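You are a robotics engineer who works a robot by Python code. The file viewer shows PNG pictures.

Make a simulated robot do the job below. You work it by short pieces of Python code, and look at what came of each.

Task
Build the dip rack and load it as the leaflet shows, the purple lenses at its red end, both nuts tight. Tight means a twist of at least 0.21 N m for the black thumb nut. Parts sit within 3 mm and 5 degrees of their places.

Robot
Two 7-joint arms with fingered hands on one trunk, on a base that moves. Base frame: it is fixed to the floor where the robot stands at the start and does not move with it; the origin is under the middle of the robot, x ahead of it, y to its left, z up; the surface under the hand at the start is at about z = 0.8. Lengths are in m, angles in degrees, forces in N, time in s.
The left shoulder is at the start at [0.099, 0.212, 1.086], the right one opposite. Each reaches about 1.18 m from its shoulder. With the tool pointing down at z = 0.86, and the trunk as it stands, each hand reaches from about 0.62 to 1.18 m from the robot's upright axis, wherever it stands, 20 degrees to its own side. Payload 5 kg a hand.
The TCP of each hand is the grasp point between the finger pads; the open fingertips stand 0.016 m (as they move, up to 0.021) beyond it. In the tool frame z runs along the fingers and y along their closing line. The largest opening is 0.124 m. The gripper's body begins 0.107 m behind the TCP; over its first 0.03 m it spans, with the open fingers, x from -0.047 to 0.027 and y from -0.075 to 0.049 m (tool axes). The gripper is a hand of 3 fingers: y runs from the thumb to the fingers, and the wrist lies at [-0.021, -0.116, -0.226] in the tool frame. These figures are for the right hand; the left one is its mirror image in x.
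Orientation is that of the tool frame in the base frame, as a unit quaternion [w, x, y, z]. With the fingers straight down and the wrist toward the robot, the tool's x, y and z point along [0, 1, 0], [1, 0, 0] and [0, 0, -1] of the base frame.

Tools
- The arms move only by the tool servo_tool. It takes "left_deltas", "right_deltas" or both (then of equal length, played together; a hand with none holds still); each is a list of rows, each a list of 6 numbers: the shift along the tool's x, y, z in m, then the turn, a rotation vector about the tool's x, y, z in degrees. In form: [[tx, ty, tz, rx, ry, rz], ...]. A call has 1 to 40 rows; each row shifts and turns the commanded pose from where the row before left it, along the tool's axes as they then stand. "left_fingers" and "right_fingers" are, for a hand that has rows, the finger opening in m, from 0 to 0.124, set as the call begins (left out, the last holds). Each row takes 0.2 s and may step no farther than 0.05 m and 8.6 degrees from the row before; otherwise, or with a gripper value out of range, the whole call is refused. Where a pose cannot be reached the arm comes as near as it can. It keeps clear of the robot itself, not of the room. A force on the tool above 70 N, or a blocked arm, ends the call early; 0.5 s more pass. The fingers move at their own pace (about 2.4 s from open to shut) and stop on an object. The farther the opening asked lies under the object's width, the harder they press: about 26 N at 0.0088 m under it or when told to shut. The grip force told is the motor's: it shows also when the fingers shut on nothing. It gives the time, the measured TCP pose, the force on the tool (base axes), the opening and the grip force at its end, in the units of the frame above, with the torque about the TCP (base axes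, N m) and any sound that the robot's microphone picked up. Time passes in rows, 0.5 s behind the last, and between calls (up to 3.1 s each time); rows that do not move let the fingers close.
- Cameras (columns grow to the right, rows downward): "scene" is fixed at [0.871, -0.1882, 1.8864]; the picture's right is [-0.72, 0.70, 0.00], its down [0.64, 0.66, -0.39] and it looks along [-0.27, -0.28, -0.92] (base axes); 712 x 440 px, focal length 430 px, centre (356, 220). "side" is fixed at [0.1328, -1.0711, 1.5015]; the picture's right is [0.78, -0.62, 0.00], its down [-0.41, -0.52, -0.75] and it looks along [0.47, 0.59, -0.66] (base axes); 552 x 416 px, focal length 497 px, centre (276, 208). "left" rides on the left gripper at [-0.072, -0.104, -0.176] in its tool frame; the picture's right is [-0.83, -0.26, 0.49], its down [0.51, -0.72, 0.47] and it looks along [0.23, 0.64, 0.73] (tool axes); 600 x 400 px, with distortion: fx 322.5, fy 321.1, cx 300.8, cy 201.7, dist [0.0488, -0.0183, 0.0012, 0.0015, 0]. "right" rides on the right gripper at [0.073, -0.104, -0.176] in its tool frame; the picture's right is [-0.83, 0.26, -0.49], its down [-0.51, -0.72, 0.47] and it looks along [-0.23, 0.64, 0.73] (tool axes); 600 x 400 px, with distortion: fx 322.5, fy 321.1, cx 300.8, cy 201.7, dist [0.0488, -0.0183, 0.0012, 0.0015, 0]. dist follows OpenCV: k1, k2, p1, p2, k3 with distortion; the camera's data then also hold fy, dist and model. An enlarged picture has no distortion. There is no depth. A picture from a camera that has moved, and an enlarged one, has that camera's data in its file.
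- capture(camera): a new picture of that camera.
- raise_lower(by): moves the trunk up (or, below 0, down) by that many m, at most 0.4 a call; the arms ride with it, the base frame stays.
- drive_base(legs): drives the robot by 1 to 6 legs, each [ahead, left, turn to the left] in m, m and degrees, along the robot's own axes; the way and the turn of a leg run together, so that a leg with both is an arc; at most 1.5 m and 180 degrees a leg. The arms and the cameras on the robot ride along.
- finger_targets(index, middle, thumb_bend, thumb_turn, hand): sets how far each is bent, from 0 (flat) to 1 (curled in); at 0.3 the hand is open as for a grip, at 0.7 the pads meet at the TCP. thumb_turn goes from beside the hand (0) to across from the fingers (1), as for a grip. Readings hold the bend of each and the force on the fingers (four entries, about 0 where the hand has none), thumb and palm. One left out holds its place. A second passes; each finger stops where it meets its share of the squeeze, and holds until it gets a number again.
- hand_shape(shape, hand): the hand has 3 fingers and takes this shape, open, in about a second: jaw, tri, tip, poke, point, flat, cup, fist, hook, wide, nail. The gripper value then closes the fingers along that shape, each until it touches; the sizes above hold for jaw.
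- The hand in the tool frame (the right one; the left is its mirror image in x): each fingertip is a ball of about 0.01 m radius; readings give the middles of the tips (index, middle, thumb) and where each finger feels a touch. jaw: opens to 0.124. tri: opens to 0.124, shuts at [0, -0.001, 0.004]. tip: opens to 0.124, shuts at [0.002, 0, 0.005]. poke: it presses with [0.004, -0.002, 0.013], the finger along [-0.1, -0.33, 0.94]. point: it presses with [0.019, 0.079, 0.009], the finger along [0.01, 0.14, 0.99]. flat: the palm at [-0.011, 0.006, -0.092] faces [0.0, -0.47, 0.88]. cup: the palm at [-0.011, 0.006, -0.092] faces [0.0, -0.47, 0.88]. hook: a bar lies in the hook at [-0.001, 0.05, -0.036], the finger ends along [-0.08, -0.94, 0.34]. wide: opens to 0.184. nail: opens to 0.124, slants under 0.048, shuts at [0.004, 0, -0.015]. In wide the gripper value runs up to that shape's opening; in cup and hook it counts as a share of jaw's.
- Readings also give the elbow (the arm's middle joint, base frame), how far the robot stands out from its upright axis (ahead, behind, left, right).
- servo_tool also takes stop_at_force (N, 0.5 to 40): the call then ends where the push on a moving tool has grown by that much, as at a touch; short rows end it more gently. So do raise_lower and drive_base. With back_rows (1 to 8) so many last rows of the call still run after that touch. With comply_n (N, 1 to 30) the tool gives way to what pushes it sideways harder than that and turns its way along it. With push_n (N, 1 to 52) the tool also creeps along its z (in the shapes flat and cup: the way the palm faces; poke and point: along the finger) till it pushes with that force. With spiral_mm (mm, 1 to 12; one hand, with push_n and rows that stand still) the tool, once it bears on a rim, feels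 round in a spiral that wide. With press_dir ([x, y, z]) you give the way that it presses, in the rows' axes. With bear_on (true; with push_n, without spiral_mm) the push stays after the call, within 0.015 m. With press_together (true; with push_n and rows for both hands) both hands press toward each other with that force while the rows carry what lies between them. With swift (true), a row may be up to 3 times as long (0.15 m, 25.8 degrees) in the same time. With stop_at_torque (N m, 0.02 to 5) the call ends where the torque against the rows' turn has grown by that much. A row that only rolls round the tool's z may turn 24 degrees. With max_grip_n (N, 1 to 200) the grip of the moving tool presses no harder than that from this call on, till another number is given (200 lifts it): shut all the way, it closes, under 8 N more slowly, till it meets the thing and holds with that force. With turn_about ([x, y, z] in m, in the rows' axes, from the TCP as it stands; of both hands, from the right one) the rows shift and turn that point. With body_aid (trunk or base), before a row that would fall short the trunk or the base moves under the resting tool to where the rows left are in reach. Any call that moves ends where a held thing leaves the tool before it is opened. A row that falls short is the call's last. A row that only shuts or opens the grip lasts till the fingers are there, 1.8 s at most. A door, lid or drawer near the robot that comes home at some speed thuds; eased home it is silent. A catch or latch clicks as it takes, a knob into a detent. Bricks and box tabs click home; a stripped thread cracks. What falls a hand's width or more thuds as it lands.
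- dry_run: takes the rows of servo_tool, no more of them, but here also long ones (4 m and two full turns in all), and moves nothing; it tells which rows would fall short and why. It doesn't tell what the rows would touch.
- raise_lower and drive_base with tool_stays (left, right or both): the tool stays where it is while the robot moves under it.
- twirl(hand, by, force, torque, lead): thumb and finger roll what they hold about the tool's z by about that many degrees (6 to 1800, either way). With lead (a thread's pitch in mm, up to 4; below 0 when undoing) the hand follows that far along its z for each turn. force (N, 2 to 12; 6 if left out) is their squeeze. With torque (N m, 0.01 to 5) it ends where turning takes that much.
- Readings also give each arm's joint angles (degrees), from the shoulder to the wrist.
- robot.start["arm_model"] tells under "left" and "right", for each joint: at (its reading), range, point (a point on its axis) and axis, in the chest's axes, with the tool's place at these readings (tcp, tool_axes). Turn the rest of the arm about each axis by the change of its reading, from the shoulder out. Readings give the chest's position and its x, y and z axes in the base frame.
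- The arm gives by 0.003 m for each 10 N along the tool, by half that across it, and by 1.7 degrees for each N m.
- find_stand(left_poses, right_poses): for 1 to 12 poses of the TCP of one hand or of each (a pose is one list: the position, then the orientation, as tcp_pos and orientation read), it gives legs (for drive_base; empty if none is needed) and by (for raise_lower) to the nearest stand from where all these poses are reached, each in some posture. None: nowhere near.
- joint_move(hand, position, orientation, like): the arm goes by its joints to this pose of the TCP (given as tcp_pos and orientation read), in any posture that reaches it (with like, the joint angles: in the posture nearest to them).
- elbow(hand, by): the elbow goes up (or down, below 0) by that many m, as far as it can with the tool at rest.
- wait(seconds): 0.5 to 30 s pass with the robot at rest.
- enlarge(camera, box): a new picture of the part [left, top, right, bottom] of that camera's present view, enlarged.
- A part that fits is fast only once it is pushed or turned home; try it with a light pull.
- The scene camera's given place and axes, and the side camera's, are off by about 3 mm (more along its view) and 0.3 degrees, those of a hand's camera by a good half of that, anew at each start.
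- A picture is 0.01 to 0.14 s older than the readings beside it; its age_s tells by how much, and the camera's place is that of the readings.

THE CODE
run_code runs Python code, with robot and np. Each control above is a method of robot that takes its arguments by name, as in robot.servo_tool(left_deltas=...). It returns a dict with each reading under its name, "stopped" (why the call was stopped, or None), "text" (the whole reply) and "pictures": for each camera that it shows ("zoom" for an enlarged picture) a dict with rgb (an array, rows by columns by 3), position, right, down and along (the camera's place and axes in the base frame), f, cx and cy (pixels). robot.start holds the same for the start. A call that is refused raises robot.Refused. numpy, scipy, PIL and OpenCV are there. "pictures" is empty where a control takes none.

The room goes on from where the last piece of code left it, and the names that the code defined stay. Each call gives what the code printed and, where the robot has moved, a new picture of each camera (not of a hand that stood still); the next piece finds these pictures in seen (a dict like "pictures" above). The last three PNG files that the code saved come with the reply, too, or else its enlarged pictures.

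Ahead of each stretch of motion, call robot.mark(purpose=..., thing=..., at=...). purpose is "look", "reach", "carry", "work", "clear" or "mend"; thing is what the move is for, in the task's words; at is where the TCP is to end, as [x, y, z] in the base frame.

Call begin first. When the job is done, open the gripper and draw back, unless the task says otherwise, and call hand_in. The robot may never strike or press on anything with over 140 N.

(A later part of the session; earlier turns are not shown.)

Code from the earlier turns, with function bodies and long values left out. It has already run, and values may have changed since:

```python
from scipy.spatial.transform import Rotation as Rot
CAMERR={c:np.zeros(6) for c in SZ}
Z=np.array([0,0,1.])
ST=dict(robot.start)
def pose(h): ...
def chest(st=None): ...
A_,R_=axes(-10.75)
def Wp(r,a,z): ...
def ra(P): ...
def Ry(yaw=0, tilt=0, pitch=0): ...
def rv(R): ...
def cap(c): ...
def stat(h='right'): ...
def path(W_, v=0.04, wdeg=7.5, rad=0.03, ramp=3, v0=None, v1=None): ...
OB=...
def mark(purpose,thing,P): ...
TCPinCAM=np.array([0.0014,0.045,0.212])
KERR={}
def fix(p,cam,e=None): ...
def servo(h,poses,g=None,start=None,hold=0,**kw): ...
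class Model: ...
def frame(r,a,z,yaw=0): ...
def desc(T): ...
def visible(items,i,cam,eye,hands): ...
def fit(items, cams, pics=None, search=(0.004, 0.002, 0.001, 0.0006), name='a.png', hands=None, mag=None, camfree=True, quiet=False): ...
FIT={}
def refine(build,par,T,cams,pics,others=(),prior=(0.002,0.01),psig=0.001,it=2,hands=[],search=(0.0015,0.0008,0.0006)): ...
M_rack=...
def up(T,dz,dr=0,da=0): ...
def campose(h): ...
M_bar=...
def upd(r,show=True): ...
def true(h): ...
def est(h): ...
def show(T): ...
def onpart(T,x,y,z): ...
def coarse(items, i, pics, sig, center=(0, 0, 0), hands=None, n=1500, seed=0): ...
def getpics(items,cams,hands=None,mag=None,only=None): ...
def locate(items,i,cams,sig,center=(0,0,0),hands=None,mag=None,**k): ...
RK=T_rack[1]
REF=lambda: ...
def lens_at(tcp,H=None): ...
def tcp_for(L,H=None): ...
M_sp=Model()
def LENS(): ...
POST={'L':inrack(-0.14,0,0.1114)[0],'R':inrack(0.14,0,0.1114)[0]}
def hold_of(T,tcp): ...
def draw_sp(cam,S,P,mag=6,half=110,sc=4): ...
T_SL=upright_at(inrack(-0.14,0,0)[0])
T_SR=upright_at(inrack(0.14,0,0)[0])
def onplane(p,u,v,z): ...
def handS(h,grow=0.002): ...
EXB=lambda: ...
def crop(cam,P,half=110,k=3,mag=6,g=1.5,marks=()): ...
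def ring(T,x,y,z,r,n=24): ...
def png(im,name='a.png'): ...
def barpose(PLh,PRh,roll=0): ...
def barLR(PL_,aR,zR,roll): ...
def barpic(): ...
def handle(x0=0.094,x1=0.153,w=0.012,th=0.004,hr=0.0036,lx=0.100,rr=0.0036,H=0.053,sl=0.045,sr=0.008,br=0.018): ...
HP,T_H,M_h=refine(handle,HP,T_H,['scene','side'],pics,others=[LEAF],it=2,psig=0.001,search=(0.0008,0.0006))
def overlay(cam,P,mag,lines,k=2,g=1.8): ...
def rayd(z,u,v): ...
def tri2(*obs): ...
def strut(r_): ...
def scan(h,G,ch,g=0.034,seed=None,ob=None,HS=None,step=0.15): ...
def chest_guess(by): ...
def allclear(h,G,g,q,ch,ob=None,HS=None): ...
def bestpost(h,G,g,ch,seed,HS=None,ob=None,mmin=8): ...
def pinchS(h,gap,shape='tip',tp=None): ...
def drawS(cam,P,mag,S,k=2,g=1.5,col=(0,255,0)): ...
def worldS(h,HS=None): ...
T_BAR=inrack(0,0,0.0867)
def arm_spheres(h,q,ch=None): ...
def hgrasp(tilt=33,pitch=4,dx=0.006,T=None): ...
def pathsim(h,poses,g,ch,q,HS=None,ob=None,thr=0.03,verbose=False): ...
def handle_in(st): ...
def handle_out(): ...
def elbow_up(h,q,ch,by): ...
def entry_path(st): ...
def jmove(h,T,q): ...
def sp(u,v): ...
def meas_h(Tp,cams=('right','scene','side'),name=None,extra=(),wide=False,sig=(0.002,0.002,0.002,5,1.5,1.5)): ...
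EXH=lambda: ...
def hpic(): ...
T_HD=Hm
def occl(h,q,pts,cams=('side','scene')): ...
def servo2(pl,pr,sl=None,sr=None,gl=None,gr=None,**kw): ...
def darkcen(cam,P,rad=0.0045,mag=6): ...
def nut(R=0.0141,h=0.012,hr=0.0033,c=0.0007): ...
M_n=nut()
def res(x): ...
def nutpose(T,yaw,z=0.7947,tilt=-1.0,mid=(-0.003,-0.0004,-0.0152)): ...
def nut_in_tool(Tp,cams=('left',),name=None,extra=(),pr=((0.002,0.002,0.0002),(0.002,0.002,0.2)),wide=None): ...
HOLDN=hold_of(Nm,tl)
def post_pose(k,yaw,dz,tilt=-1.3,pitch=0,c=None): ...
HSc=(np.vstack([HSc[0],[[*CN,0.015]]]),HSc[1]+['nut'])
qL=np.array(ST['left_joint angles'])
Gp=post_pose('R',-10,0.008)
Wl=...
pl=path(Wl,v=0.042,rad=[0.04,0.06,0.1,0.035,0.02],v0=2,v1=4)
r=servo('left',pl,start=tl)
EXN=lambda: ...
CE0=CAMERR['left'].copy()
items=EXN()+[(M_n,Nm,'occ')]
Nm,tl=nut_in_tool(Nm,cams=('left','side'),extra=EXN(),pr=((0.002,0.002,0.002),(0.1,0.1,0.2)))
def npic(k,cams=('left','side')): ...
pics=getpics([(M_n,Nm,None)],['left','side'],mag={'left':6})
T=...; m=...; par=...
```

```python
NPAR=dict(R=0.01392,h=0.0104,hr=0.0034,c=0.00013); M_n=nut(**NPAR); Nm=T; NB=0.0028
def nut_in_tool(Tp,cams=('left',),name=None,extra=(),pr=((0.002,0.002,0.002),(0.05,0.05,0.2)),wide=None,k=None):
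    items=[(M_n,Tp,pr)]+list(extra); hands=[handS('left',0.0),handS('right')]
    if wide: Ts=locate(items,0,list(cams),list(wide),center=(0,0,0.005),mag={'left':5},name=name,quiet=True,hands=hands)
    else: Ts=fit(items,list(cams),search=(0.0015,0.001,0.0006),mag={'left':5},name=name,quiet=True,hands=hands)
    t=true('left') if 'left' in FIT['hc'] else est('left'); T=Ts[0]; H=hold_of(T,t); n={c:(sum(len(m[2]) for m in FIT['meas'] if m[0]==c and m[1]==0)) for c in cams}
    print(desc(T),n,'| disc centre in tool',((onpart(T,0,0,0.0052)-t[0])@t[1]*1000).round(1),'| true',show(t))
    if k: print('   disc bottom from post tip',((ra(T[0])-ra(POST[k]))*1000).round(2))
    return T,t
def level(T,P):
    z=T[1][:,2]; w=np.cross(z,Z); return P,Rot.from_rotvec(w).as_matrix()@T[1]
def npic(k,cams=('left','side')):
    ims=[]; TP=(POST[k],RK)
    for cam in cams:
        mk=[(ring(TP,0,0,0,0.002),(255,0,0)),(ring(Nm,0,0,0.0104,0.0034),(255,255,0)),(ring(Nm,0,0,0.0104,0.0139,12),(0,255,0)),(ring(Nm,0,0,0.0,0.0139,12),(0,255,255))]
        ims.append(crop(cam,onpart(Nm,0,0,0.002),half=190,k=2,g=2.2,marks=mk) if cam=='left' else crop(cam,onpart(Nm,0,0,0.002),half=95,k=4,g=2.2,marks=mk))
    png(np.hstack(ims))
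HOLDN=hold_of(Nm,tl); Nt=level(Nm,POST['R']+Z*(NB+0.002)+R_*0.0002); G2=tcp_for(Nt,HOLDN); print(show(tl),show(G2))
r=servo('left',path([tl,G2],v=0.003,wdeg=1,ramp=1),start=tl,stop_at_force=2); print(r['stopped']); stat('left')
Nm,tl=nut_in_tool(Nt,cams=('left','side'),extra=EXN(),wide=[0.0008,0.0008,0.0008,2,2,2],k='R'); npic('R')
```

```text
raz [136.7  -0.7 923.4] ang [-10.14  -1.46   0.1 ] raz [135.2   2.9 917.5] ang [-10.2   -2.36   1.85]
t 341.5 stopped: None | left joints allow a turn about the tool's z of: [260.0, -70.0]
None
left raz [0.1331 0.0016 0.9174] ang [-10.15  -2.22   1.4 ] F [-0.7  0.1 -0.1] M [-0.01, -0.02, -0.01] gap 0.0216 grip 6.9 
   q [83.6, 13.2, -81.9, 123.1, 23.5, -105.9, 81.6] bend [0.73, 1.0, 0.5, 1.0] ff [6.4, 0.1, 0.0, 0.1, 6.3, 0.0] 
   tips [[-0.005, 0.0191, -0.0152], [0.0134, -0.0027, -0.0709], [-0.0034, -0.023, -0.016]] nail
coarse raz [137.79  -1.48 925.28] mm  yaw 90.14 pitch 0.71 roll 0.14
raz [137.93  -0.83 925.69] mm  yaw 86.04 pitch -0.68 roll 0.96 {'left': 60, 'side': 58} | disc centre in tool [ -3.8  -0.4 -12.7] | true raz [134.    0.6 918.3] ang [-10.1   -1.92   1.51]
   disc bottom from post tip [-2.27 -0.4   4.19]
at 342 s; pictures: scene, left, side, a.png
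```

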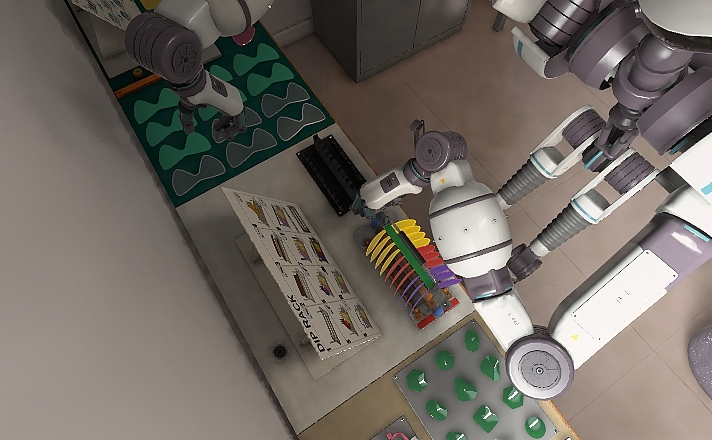

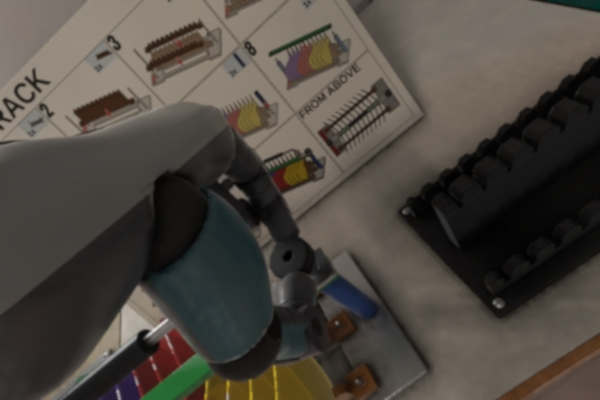

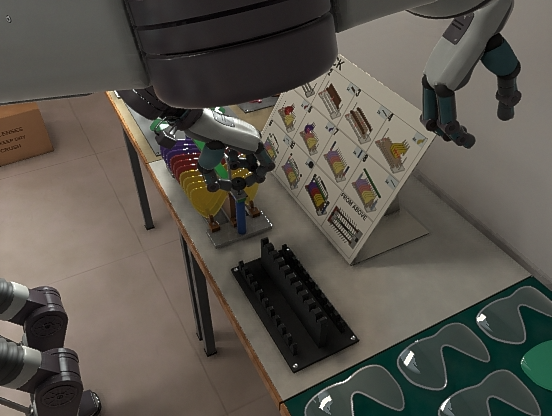

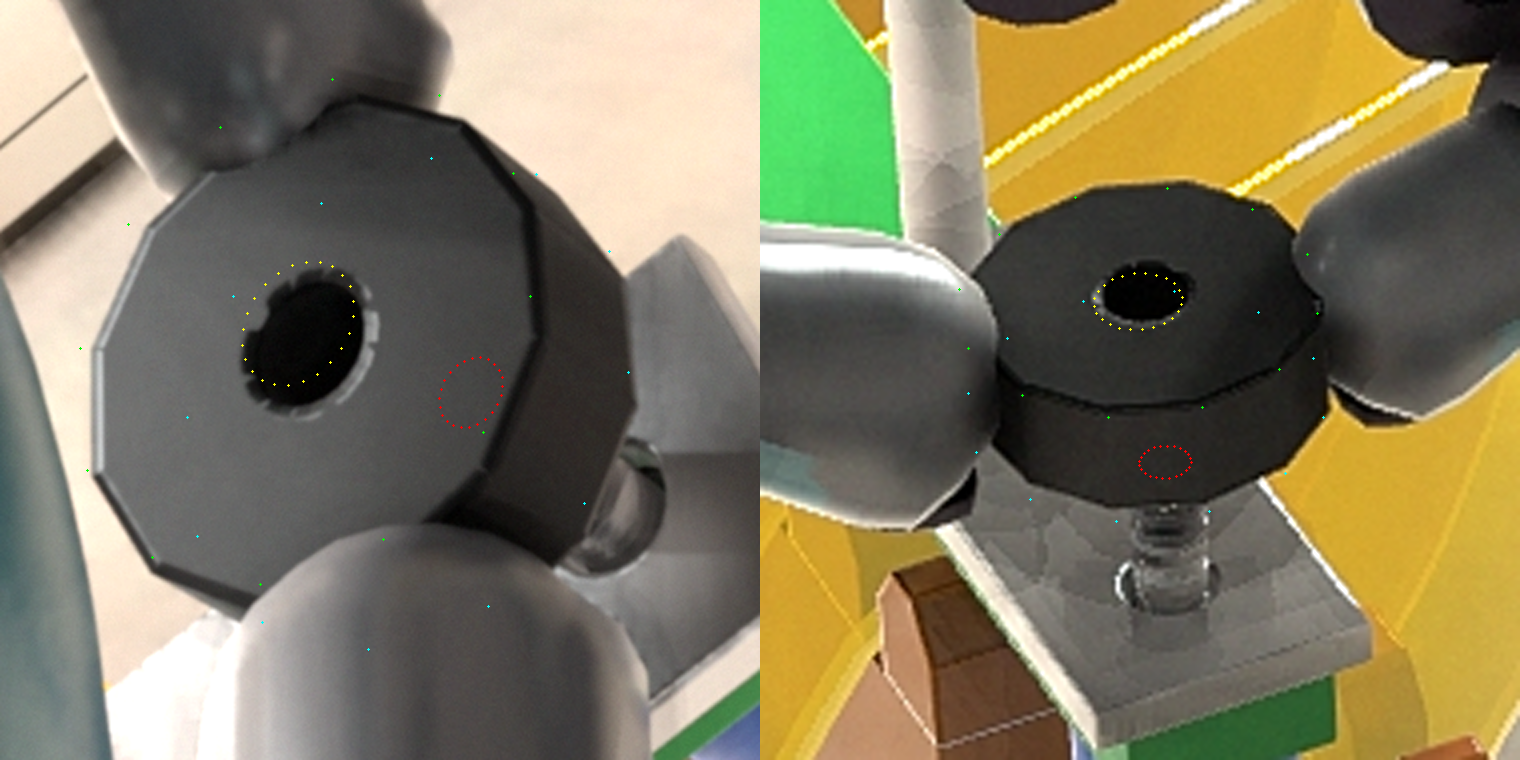

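```python
def pin_left(Nocc,n=5,verbose=True):
    items=EXN()+[(M_n,Nocc,'occ')]; hands=[handS('left',0.003),handS('right')]; pics=getpics(items,['left'],hands,mag={'left':4}); C0=CAMERR['left'].copy()
    for it in range(n):
        fit(items,['left'],pics=pics,hands=hands,search=(0.0018,0.001,0.0006) if it==0 else (0.0008,0.0006),name='b.png' if it==n-1 else None,quiet=True); k=FIT['x'][-6:].copy(); k[:3]-=np.cross(k[3:],TCPinCAM); CAMERR['left']=CAMERR['left']+k
    d=CAMERR['left']-C0; CAMERR['left']=C0; k=d.copy(); k[:3]+=np.cross(d[3:],TCPinCAM)
    z=pics['left'][0]; Rc=np.stack([z[a] for a in('right','down','along')],1); p,R=campose('left'); t=(p+Rc@k[:3],Rot.from_rotvec(Rc@k[3:]).as_matrix()@R)
    KERR[('left',tuple(np.round(z['position'],4)))]=k
    if verbose: print('left cam',(k[:3]*1000).round(2),np.degrees(k[3:]).round(2),'res %.2f'%np.median(np.abs(np.concatenate(FIT['rs']))*0.2),show(t))
    return t,d
def nut_at(Tp,k,cams=('left','side'),wide=(0.001,0.001,0.001,2,2,3),tilt=0.03):
    t,d=pin_left(Tp); C0=CAMERR['left'].copy(); KK=dict(KERR); KERR.clear(); CAMERR['left']=C0+d
    try:
        hands=[handS('left',0.0),handS('right')]; items=[(M_n,Tp,((0.003,0.003,0.003),(tilt,tilt,0.3)))]
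        T=locate(items,0,list(cams),list(wide),center=(0,0,0.005),mag={'left':6},name=None,quiet=True,hands=hands,camfree=False)[0]
        n={c:(sum(len(m[2]) for m in FIT['meas'] if m[0]==c),round(float(np.median(np.abs(np.concatenate([r for m,r in zip(FIT['meas'],FIT['rs']) if m[0]==c])))*0.25),2)) for c in set(m[0] for m in FIT['meas'])}
    finally: CAMERR['left']=C0; KERR.update(KK)
    print(desc(T),n,'| in tool',((onpart(T,0,0,0.0052)-t[0])@t[1]*1000).round(1),'\n   disc bottom from post tip',((ra(T[0])-ra(POST[k]))*1000).round(2)); return T,t
Nm,tl=nut_at(Nm,'R'); npic('R')
```

```text
left cam [-0.   -0.29  0.03] [-0.25  0.04  0.12] res 0.16 raz [134.1   0.3 917.8] ang [-10.08  -1.87   1.55]
coarse raz [137.86  -2.29 925.87] mm  yaw 87.70 pitch 2.96 roll 1.97
raz [138.18  -2.16 926.01] mm  yaw 82.84 pitch 1.76 roll 1.25 {'side': (48, 0.21), 'left': (57, 0.16)} | in tool [ -4.2  -1.1 -13.5] 
   disc bottom from post tip [-2.02 -1.73  4.51]
at 342 s; pictures: b.png, a.png
```

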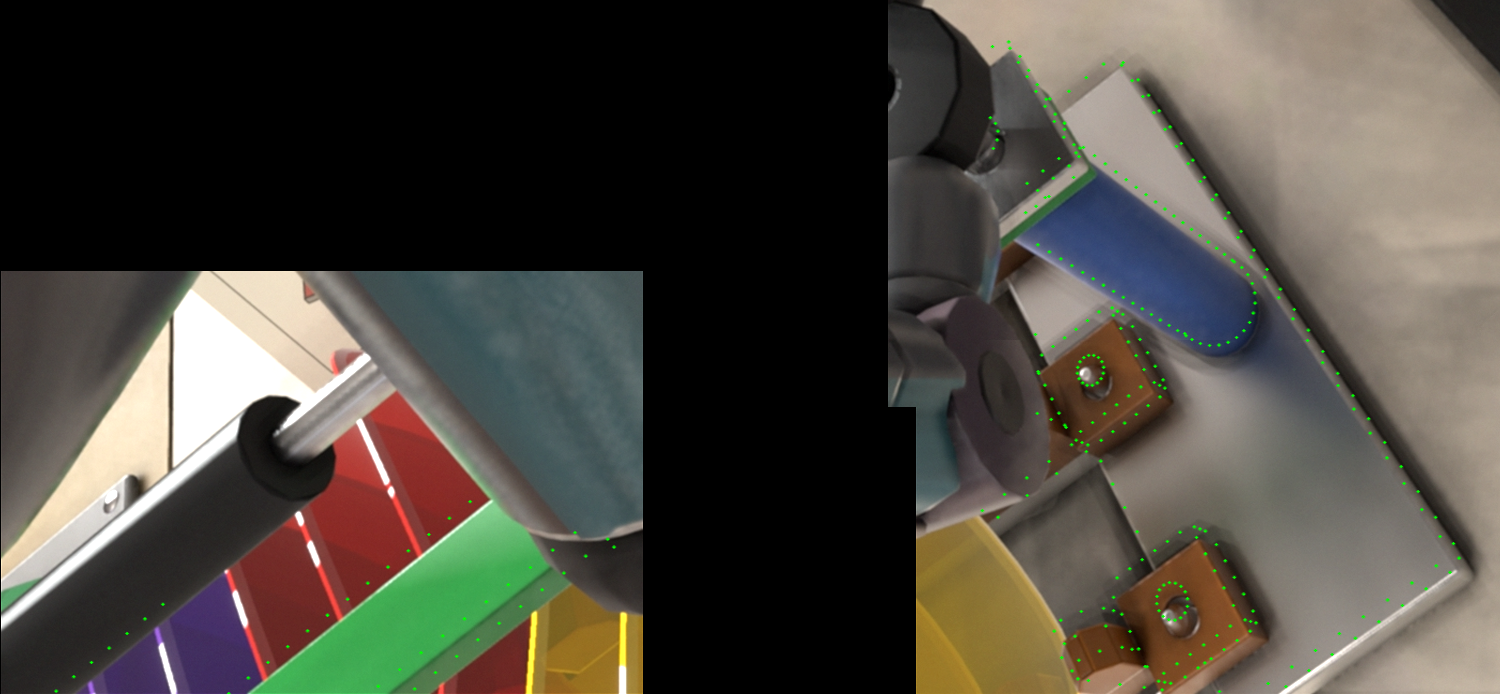

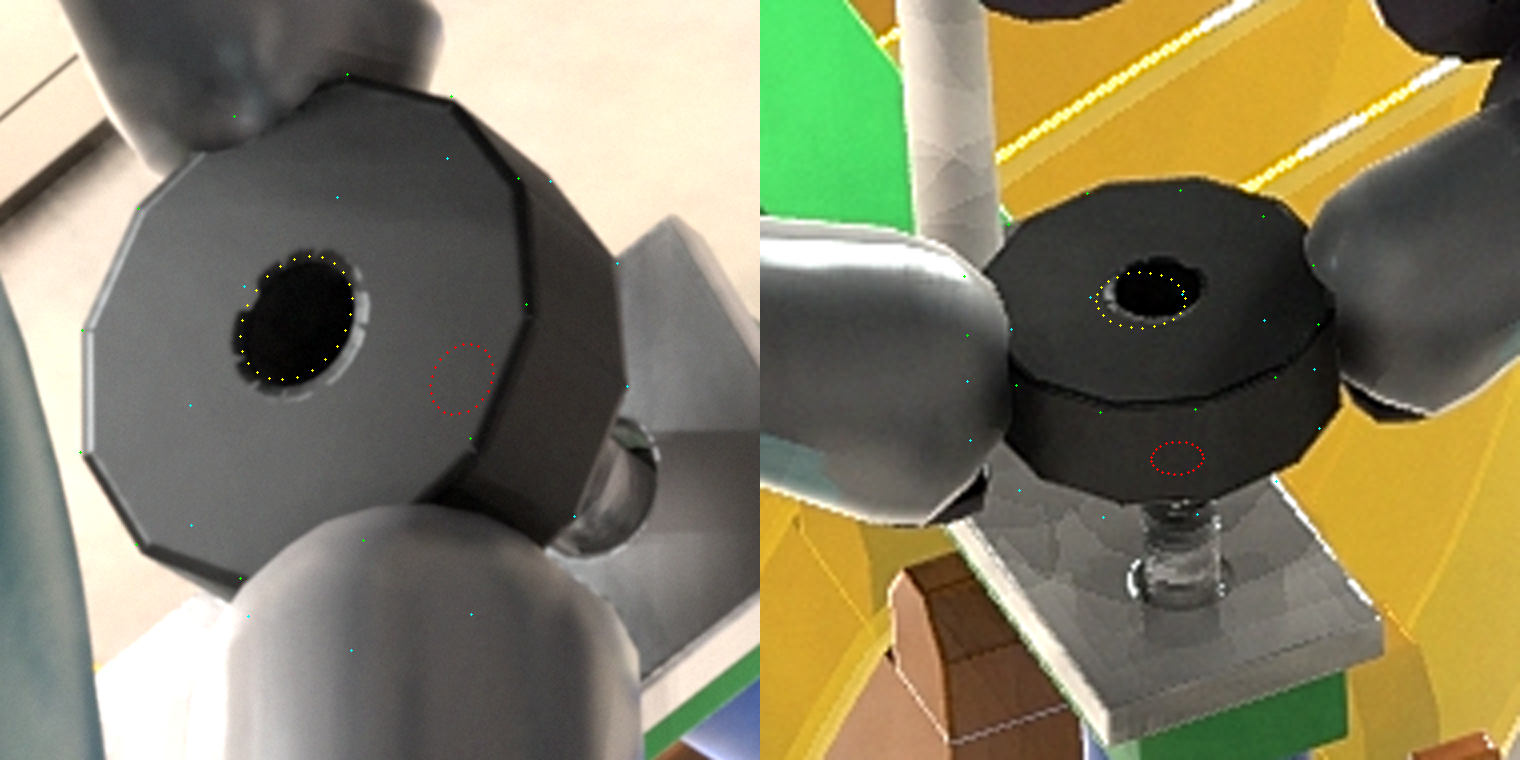

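```python
def pin_left(Nocc,n=4,verbose=True,name='b.png'):
    items=EXN()+[(M_n,Nocc,'occ')]; hands=[handS('left',0.003),handS('right')]; KERR.clear(); pics=getpics(items,['left'],hands,mag={'left':4}); C0=CAMERR['left'].copy()
    z=pics['left'][0]; q=fix(z,'left'); P0=pose('left')[0]; m=Model(); Rc=np.stack([q[a] for a in('right','down','along')],1)
    for i,it in enumerate(items):
        if isinstance(it[2],str): continue
        P,Tn=visible([list(x) for x in items],i,'left',q['position'],hands)
        if len(P): m.pts+=list(it[1][0]+P@it[1][1].T-P0); m.tan+=list(Tn@it[1][1].T)
    t_,Rw=coarse([[m,(P0,np.eye(3)),None]],0,pics,[0.0015,0.0015,0.0015,0.25,0.25,0.25],hands=hands)
    # the world seems moved by (t_,Rw) about P0: move the camera by the inverse
    pos=P0+Rw.T@(q['position']-t_); Rn=Rw.T@Rc; R0=np.stack([z[a] for a in('right','down','along')],1)
    CAMERR['left']=np.concatenate([R0.T@(pos-z['position']),Rot.from_matrix(R0.T@Rn).as_rotvec()])
    for it in range(n):
        fit(items,['left'],pics=pics,hands=hands,search=(0.0008,0.0006),name=name if it==n-1 else None,quiet=True); k=FIT['x'][-6:].copy(); k[:3]-=np.cross(k[3:],TCPinCAM); CAMERR['left']=CAMERR['left']+k
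    d=CAMERR['left']-C0; CAMERR['left']=C0; k=d.copy(); k[:3]+=np.cross(d[3:],TCPinCAM)
    p,R=campose('left'); t=(p+R0@k[:3],Rot.from_rotvec(R0@k[3:]).as_matrix()@R)
    KERR[('left',tuple(np.round(z['position'],4)))]=k; PINS.append(C0+d)
    if verbose: print('left cam',(k[:3]*1000).round(2),np.degrees(k[3:]).round(2),'res %.2f'%np.median(np.abs(np.concatenate(FIT['rs']))*0.2),show(t))
    return t,d
PINS=[]
print(show(campose('left')),show(pose('left')))
Nm,tl=nut_at(Nm,'R',wide=(0.0015,0.0015,0.0015,2,2,3)); npic('R'); print(PINS)
```

```text
raz [133.9   0.1 917.7] ang [-10.1   -2.13   1.44] raz [133.1   1.6 917.4] ang [-10.15  -2.22   1.4 ]
left cam [-1.04 -1.92  0.58] [ 0.15 -0.28  0.02] res 0.19 raz [134.2   2.1 918.8] ang [-10.07  -2.39   1.61]
coarse raz [138.6   -0.69 927.18] mm  yaw 84.99 pitch 0.02 roll 0.79
raz [138.2   -0.06 926.31] mm  yaw 80.28 pitch -0.39 roll 0.24 {'side': (64, 0.06), 'left': (64, 0.17)} | in tool [ -3.9  -0.9 -12.9] 
   disc bottom from post tip [-2.    0.37  4.81]
[array([ 0.0018,  0.0001,  0.0011,  0.0003, -0.0044, -0.0044])]
at 342 s; pictures: b.png, a.png
```

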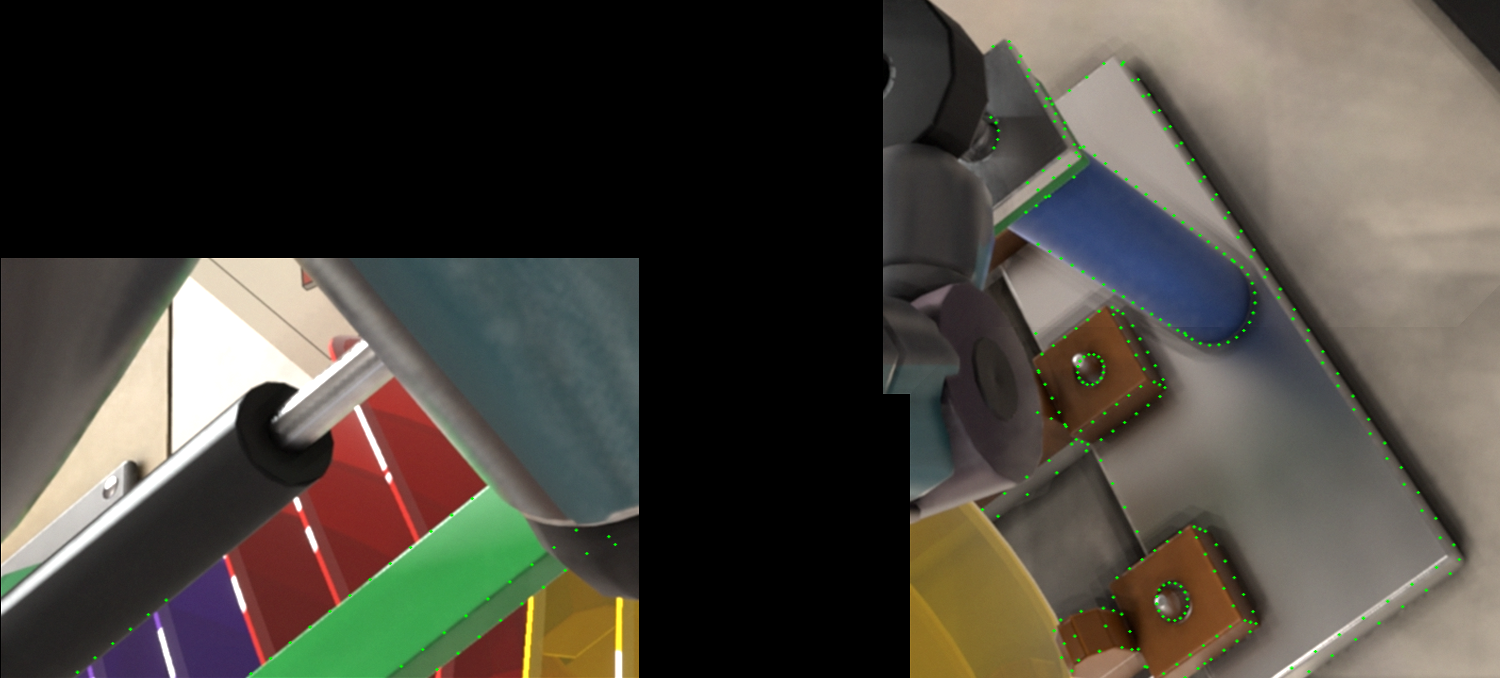

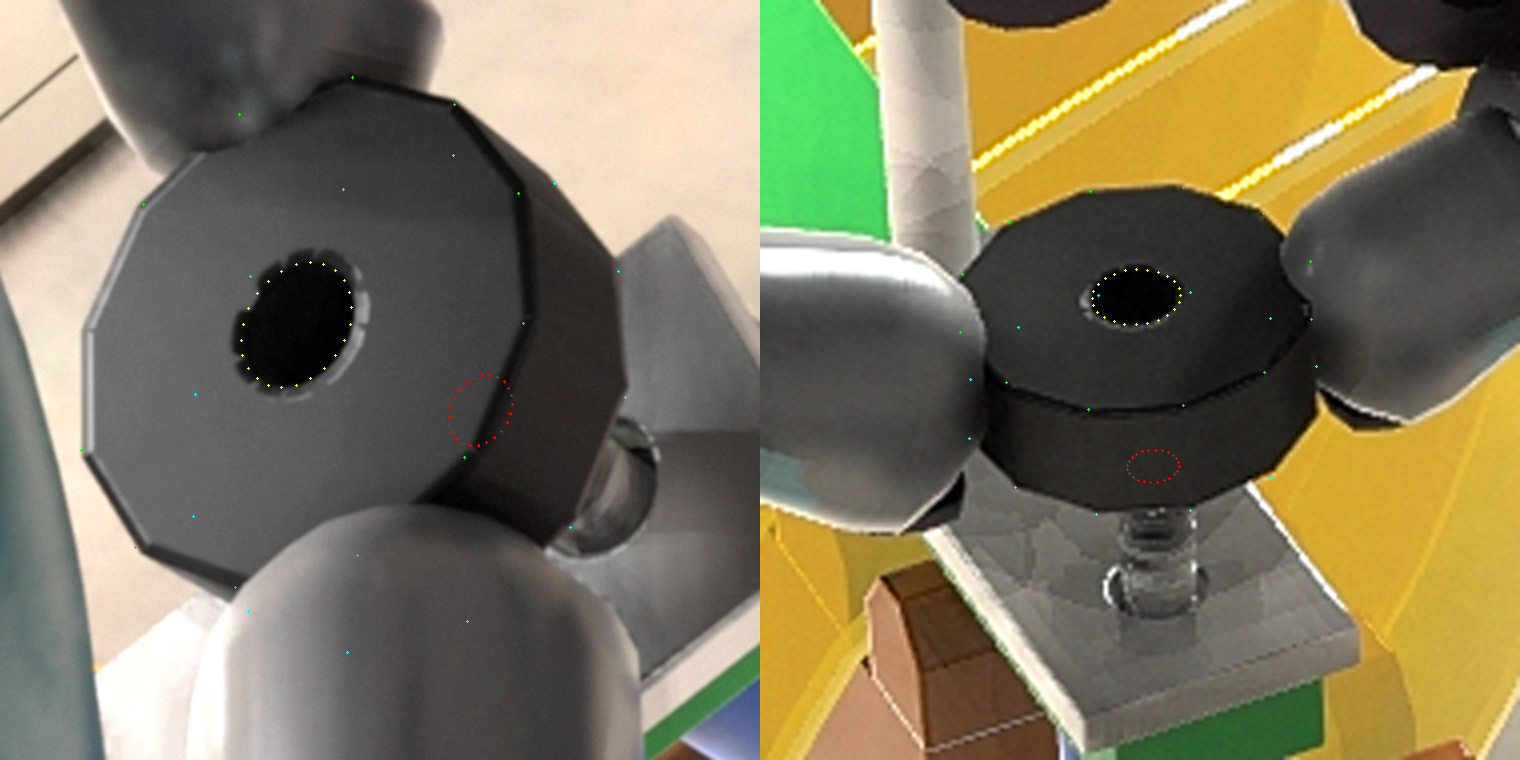

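```python
cap('right')
TP=(POST['R'],RK); mk=[(ring(TP,0,0,0,0.002),(255,0,0)),(ring(Nm,0,0,0.0104,0.0034),(255,255,0)),(ring(Nm,0,0,0.0104,0.0139,12),(0,255,0)),(ring(Nm,0,0,0.0,0.0139,12),(0,255,255)),(np.array([onpart(T_HD,x,y,0.0034) for x in(0.092,0.152) for y in(-0.012,0.012)]),(255,0,255))]
png(np.hstack([crop('right',POST['R'],half=150,k=3,g=2.2,marks=mk),crop('scene',POST['R'],half=90,k=5,g=2.2,marks=mk)]))
```

```text
at 342 s; pictures: a.png
```

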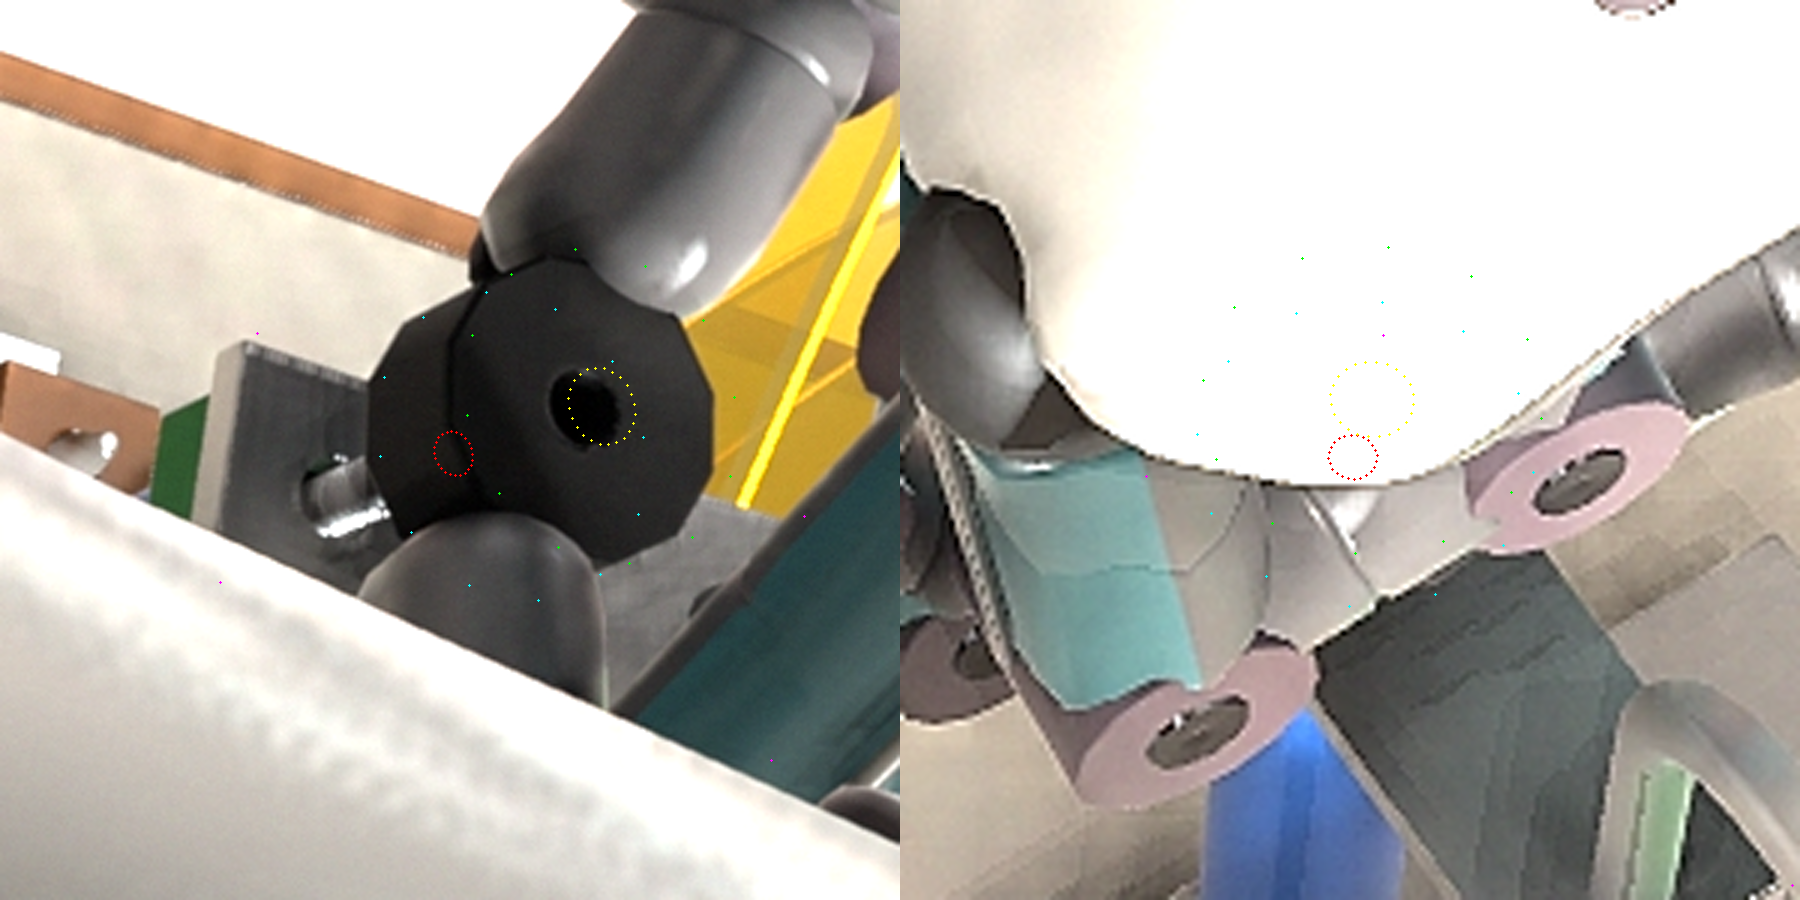

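```python
mark('work','black thumb nut',POST['R']-Z*0.018)
tg=[up(tl,dz,0.0014,0.0001) for dz in(0,-0.0007,-0.002,-0.0035,-0.005,-0.0065,-0.008)]
r=servo('left',tg,start=tl,stop_at_force=2.5); print(r['stopped']); stat('left')
def nut3(Tp,k,cams=('side','right','left'),name=None):
    # nut against the nearby handle foot, bar and spacer; hand cameras free
    hands=[handS('left',0.0),handS('right')]; items=[(M_n,Tp,((0.003,0.003,0.003),(0.04,0.04,0.3)))]+EXN()
    pics=getpics(items,list(cams),hands,mag={'left':5,'right':6})
    items[0]=(M_n,coarse([list(i) for i in items],0,{'side':pics['side']},[0.001,0.001,0.0015,2,2,6],(0,0,0.005),hands),items[0][2])
    T=fit(items,list(cams),pics=pics,hands=hands,search=(0.003,0.0018,0.001,0.0006),name=name,quiet=True)[0]
    n={c:(sum(len(m[2]) for m in FIT['meas'] if m[0]==c and m[1]==0),round(float(np.median(np.abs(np.concatenate([r for m,r in zip(FIT['meas'],FIT['rs']) if m[0]==c])))*0.25),2)) for c in set(m[0] for m in FIT['meas'])}
    print(desc(T),n,'\n   disc bottom from post tip',((ra(T[0])-ra(POST[k]))*1000).round(2)); return T
def npic3(k,cams=('left','side','right')):
    ims=[]; TP=(POST[k],RK); s=1 if k=='R' else -1
    for cam in cams:
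        mk=[(ring(TP,0,0,0,0.002),(255,0,0)),(ring(Nm,0,0,0.0104,0.0034),(255,255,0)),(ring(Nm,0,0,0.0104,0.0139,12),(0,255,0)),(np.array([onpart(T_HD,0.152*s,y,0.0034) for y in(-0.012,0.012)]),(255,0,255))]
        ims.append(crop(cam,POST[k],half=160,k=2,g=2.2,marks=mk,mag=4.5) if cam=='left' else crop(cam,POST[k],half=80 if cam in('side','scene') else 106,k=4 if cam in('side','scene') else 3,g=2.2,marks=mk))
    h=min(i.shape[0] for i in ims); png(np.hstack([i[:h] for i in ims]))
dz=pose('left')[0][2]-0.9174
cap('right'); Nm=nut3(up(Nm,dz,0.002),'R'); npic3('R')
```

```text
t 343.9 stopped: stopped in row 7 (left hand): the force on the tool changed by as much as was asked; the commanded pose now lies on the row's line, as far along as the tool got | left joints allow a turn about the tool's z of: [260.0, -70.0] ; stopped in row 7 (left hand): the force on the tool changed by as much as was asked; the commanded pose now lies on the row's line, as far along as the tool got
stopped in row 7 (left hand): the force on the tool changed by as much as was asked; the commanded pose now lies on the row's line, as far along as the tool got
left raz [0.138  0.0025 0.9097] ang [-10.15  -2.12   1.46] F [-1.2 -0.6 -1.9] M [-0.01, 0.02, 0.04] gap 0.0213 grip 6.8 
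   q [83.0, 13.2, -82.4, 122.6, 22.7, -105.2, 81.6] bend [0.73, 1.0, 0.5, 1.0] ff [6.0, 0.1, 0.0, 0.0, 6.5, 0.0] 
   tips [[-0.005, 0.0191, -0.0152], [0.0134, -0.0027, -0.0709], [-0.0034, -0.023, -0.016]] nail
raz [139.71  -0.38 916.76] mm  yaw 80.36 pitch 1.65 roll 0.57 {'side': (59, 0.23), 'left': (50, 0.17)} 
   disc bottom from post tip [-0.49  0.06 -4.74]
at 344 s; pictures: scene, left, side, a.png
```

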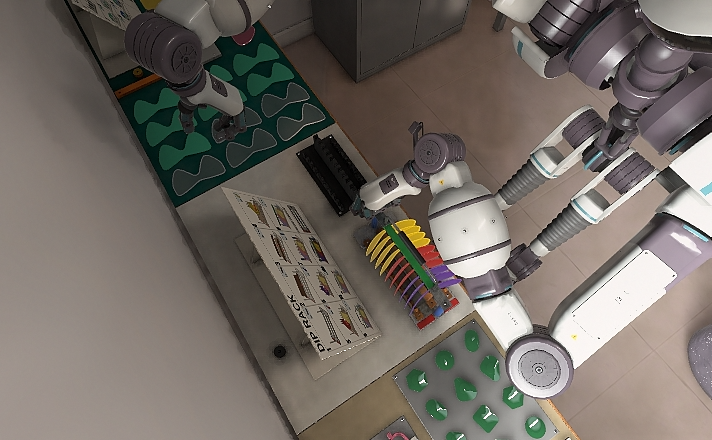

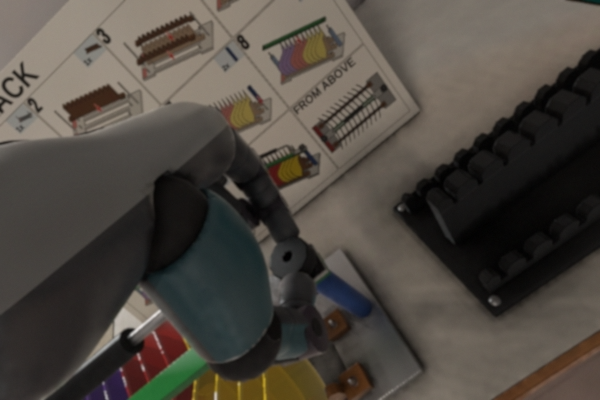

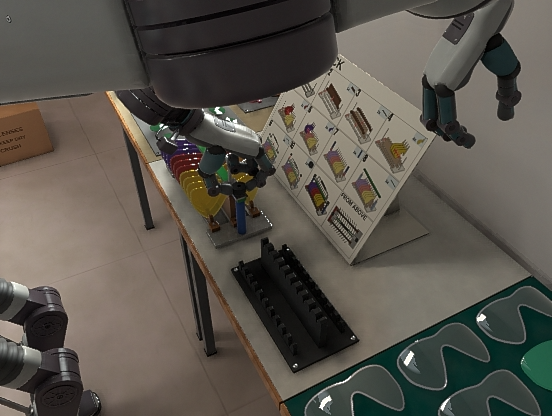

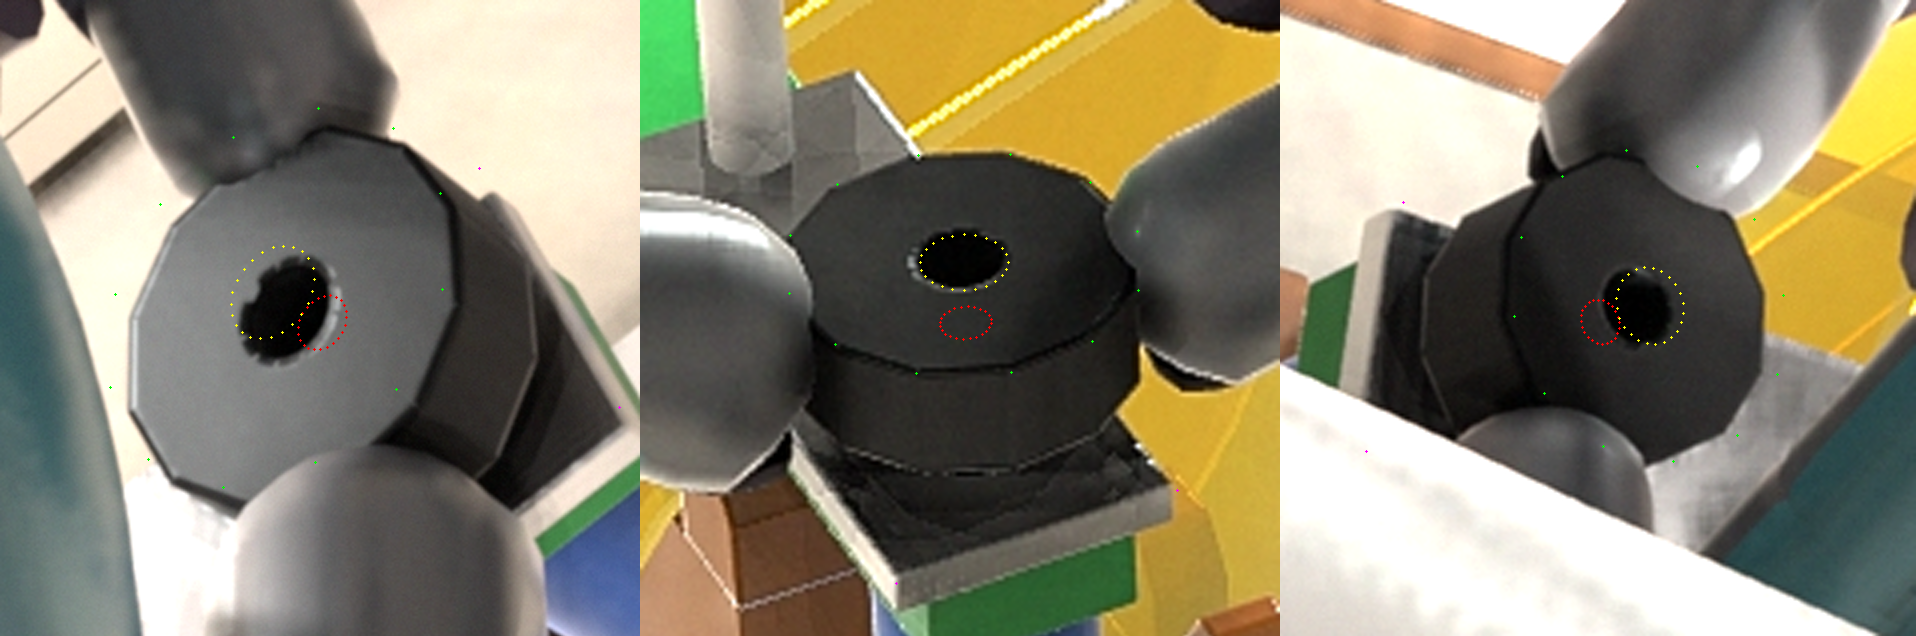

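```python
N0=Nm
r=upd(robot.twirl(hand='left',by=180,force=6,torque=0.12,lead=1.0)); print(r['text']); stat('left')
cap('right'); Nm=nut3(up(Nm,-0.0005),'R',cams=('side',)); npic3('R')
```

```text
t 356.6 stopped: None | fingers rolled: 177.0 ; strokes: 6
t: 356.6
left_tcp_pos: [0.5264, -0.4699, 0.9096]
left_orientation: [0.009, 0.823, 0.568, 0.021]
left_contact_force: [0.0, -0.3, -0.1]
left_moment: [0.0, -0.03, -0.01]
left_finger_gap: 0.0296
left_finger_force: 0.1
left_shape: nail
left_bend: [0.71, 0.95, 0.5, 1.0]
left_finger forces: [0.0, 0.1, 0.0, 0.0, 0.1, 0.0]
left_fingertips: [[-0.0068, 0.0245, -0.0146], [0.0131, -0.0041, -0.061], [0.0, -0.0258, -0.0169]]
left_joint angles: [83.0, 13.3, -82.4, 122.6, 22.7, -105.2, 81.6]
left_elbow: [0.5634, -0.0047, 1.0273]
right_tcp_pos: [0.7271, -0.7852, 1.1322]
right_orientation: [0.108, -0.507, 0.821, -0.238]
right_contact_force: [-0.1, 0.2, -0.5]
right_moment: [0.01, -0.01, 0.03]
right_finger_gap: 0.0399
right_finger_force: 0.0
right_shape: jaw
right_bend: [0.57, 0.57, 0.57, 1.0]
right_finger forces: [0.0, 0.0, 0.0, 0.1, 0.0, 0.0]
right_fingertips: [[0.0094, 0.03, 0.0045], [-0.0157, 0.0304, 0.005], [0.0, -0.0314, 0.0032]]
right_joint angles: [141.9, 51.0, -119.2, 80.7, 109.6, -93.5, -138.1]
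right_elbow: [0.2935, -0.8191, 1.4082]
trunk travel left (down, up): [-0.462, 0.102]
robot x, y, heading: [0.0473, -0.1985, -10.7]
stands out: [0.832, 0.26, 0.367, 0.654]
chest position: [0.0919, -0.2073, 1.2773]
chest axes: [[0.8945, -0.1689, -0.4139], [0.1856, 0.9826, 0.0], [0.4067, -0.0768, 0.9103]]
fingers rolled: 177.0
strokes: 6
left raz [0.1376 0.0027 0.9096] ang [-10.05  -2.22   1.4 ] F [ 0.3  0.1 -0.1] M [0.0, -0.03, -0.01] gap 0.0296 grip 0.1 
   q [83.0, 13.3, -82.4, 122.6, 22.7, -105.2, 81.6] bend [0.71, 0.95, 0.5, 1.0] ff [0.0, 0.1, 0.0, 0.0, 0.1, 0.0] 
   tips [[-0.0068, 0.0245, -0.0146], [0.0131, -0.0041, -0.061], [0.0, -0.0258, -0.0169]] nail
raz [141.1   -0.8  917.29] mm  yaw 77.58 pitch 0.81 roll -1.22 {'side': (75, 0.22)} 
   disc bottom from post tip [ 0.9  -0.37 -4.21]
at 357 s; pictures: scene, left, side, a.png
```

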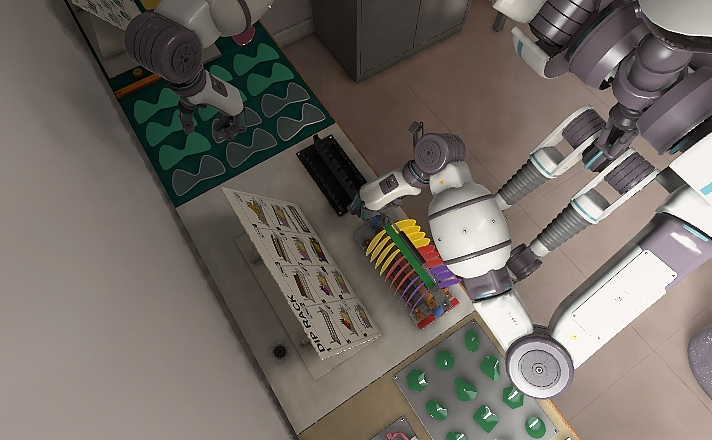

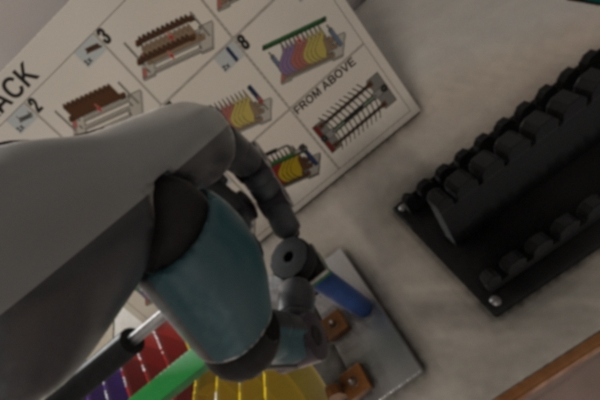

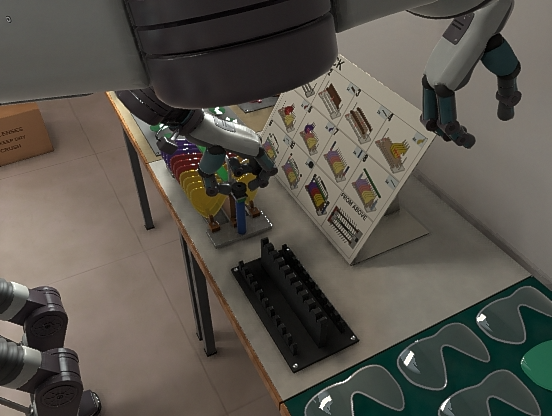

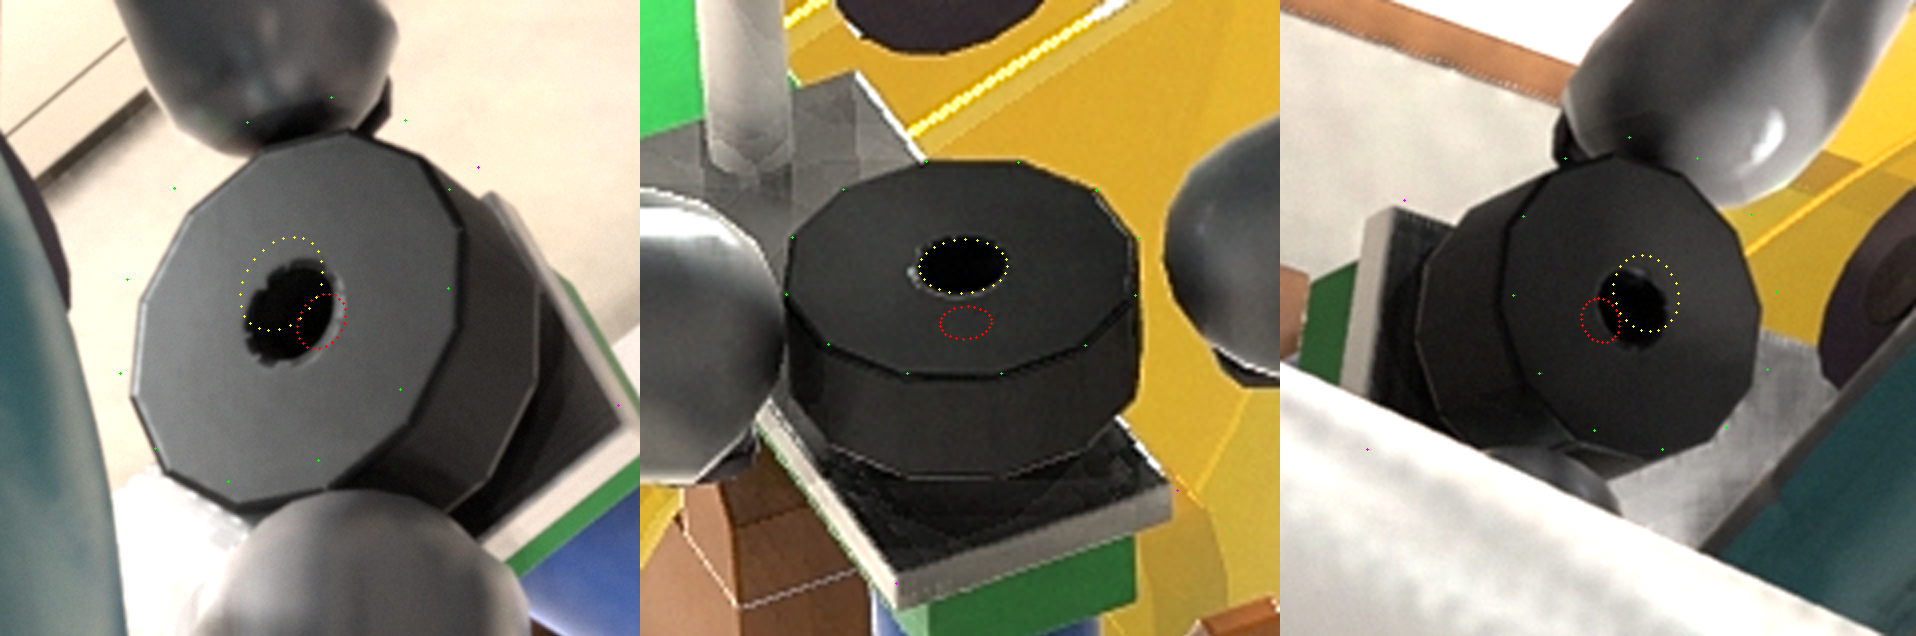

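```python
def nut_z(k,z0,cam='side',name=None):
    hands=[handS('left',0.0),handS('right')]; l=ra(POST[k]); T=frame(l[0],l[1],z0,0)
    items=[(M_n,T,((0.0002,0.0002,0.003),(0.003,0.003,0.3)))]
    T=locate(items,0,[cam],[0.0001,0.0001,0.0015,0.05,0.05,10],center=(0,0,0.005),hands=hands,name=name,quiet=True,camfree=False)[0]
    print('nut',k,desc(T),'res %.2f'%np.median(np.abs(np.concatenate(FIT['rs']))*0.3)); return T
Nm=nut_z('R',0.9165)
r=upd(robot.twirl(hand='left',by=900,force=6,torque=0.1,lead=1.0)); stat('left'); print([l for l in r['text'].split('\n') if not l.startswith(('left_','right_','chest','robot','stands','trunk'))])
cap('right'); Nm=nut_z('R',Nm[0][2]-0.0024); npic3('R')
```

```text
coarse raz [140.39  -0.45 916.72] mm  yaw 17.04 pitch -0.13 roll -0.05
nut R raz [140.4   -0.43 916.77] mm  yaw 15.12 pitch -0.15 roll -0.08 res 0.15
t 414.3 stopped: None | fingers rolled: 899.0 ; strokes: 28
left raz [0.1355 0.0013 0.9053] ang [-10.05  -2.22   1.4 ] F [ 0.3 -0.3  0. ] M [-0.01, 0.0, 0.0] gap 0.0293 grip 0.0 
   q [82.8, 13.3, -82.5, 122.5, 22.5, -105.0, 81.6] bend [0.71, 0.92, 0.5, 1.0] ff [0.0, 0.0, 0.0, 0.1, 0.0, 0.0] 
   tips [[-0.0058, 0.0245, -0.0143], [0.0125, -0.0039, -0.0555], [-0.0008, -0.0254, -0.0164]] nail
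['t: 414.3', 'fingers rolled: 899.0', 'strokes: 28']
coarse raz [140.29  -0.51 913.26] mm  yaw 17.46 pitch 0.26 roll 0.02
nut R raz [140.32  -0.45 913.27] mm  yaw 21.70 pitch 0.28 roll 0.02 res 0.14
at 414 s; pictures: scene, side, a.png
```

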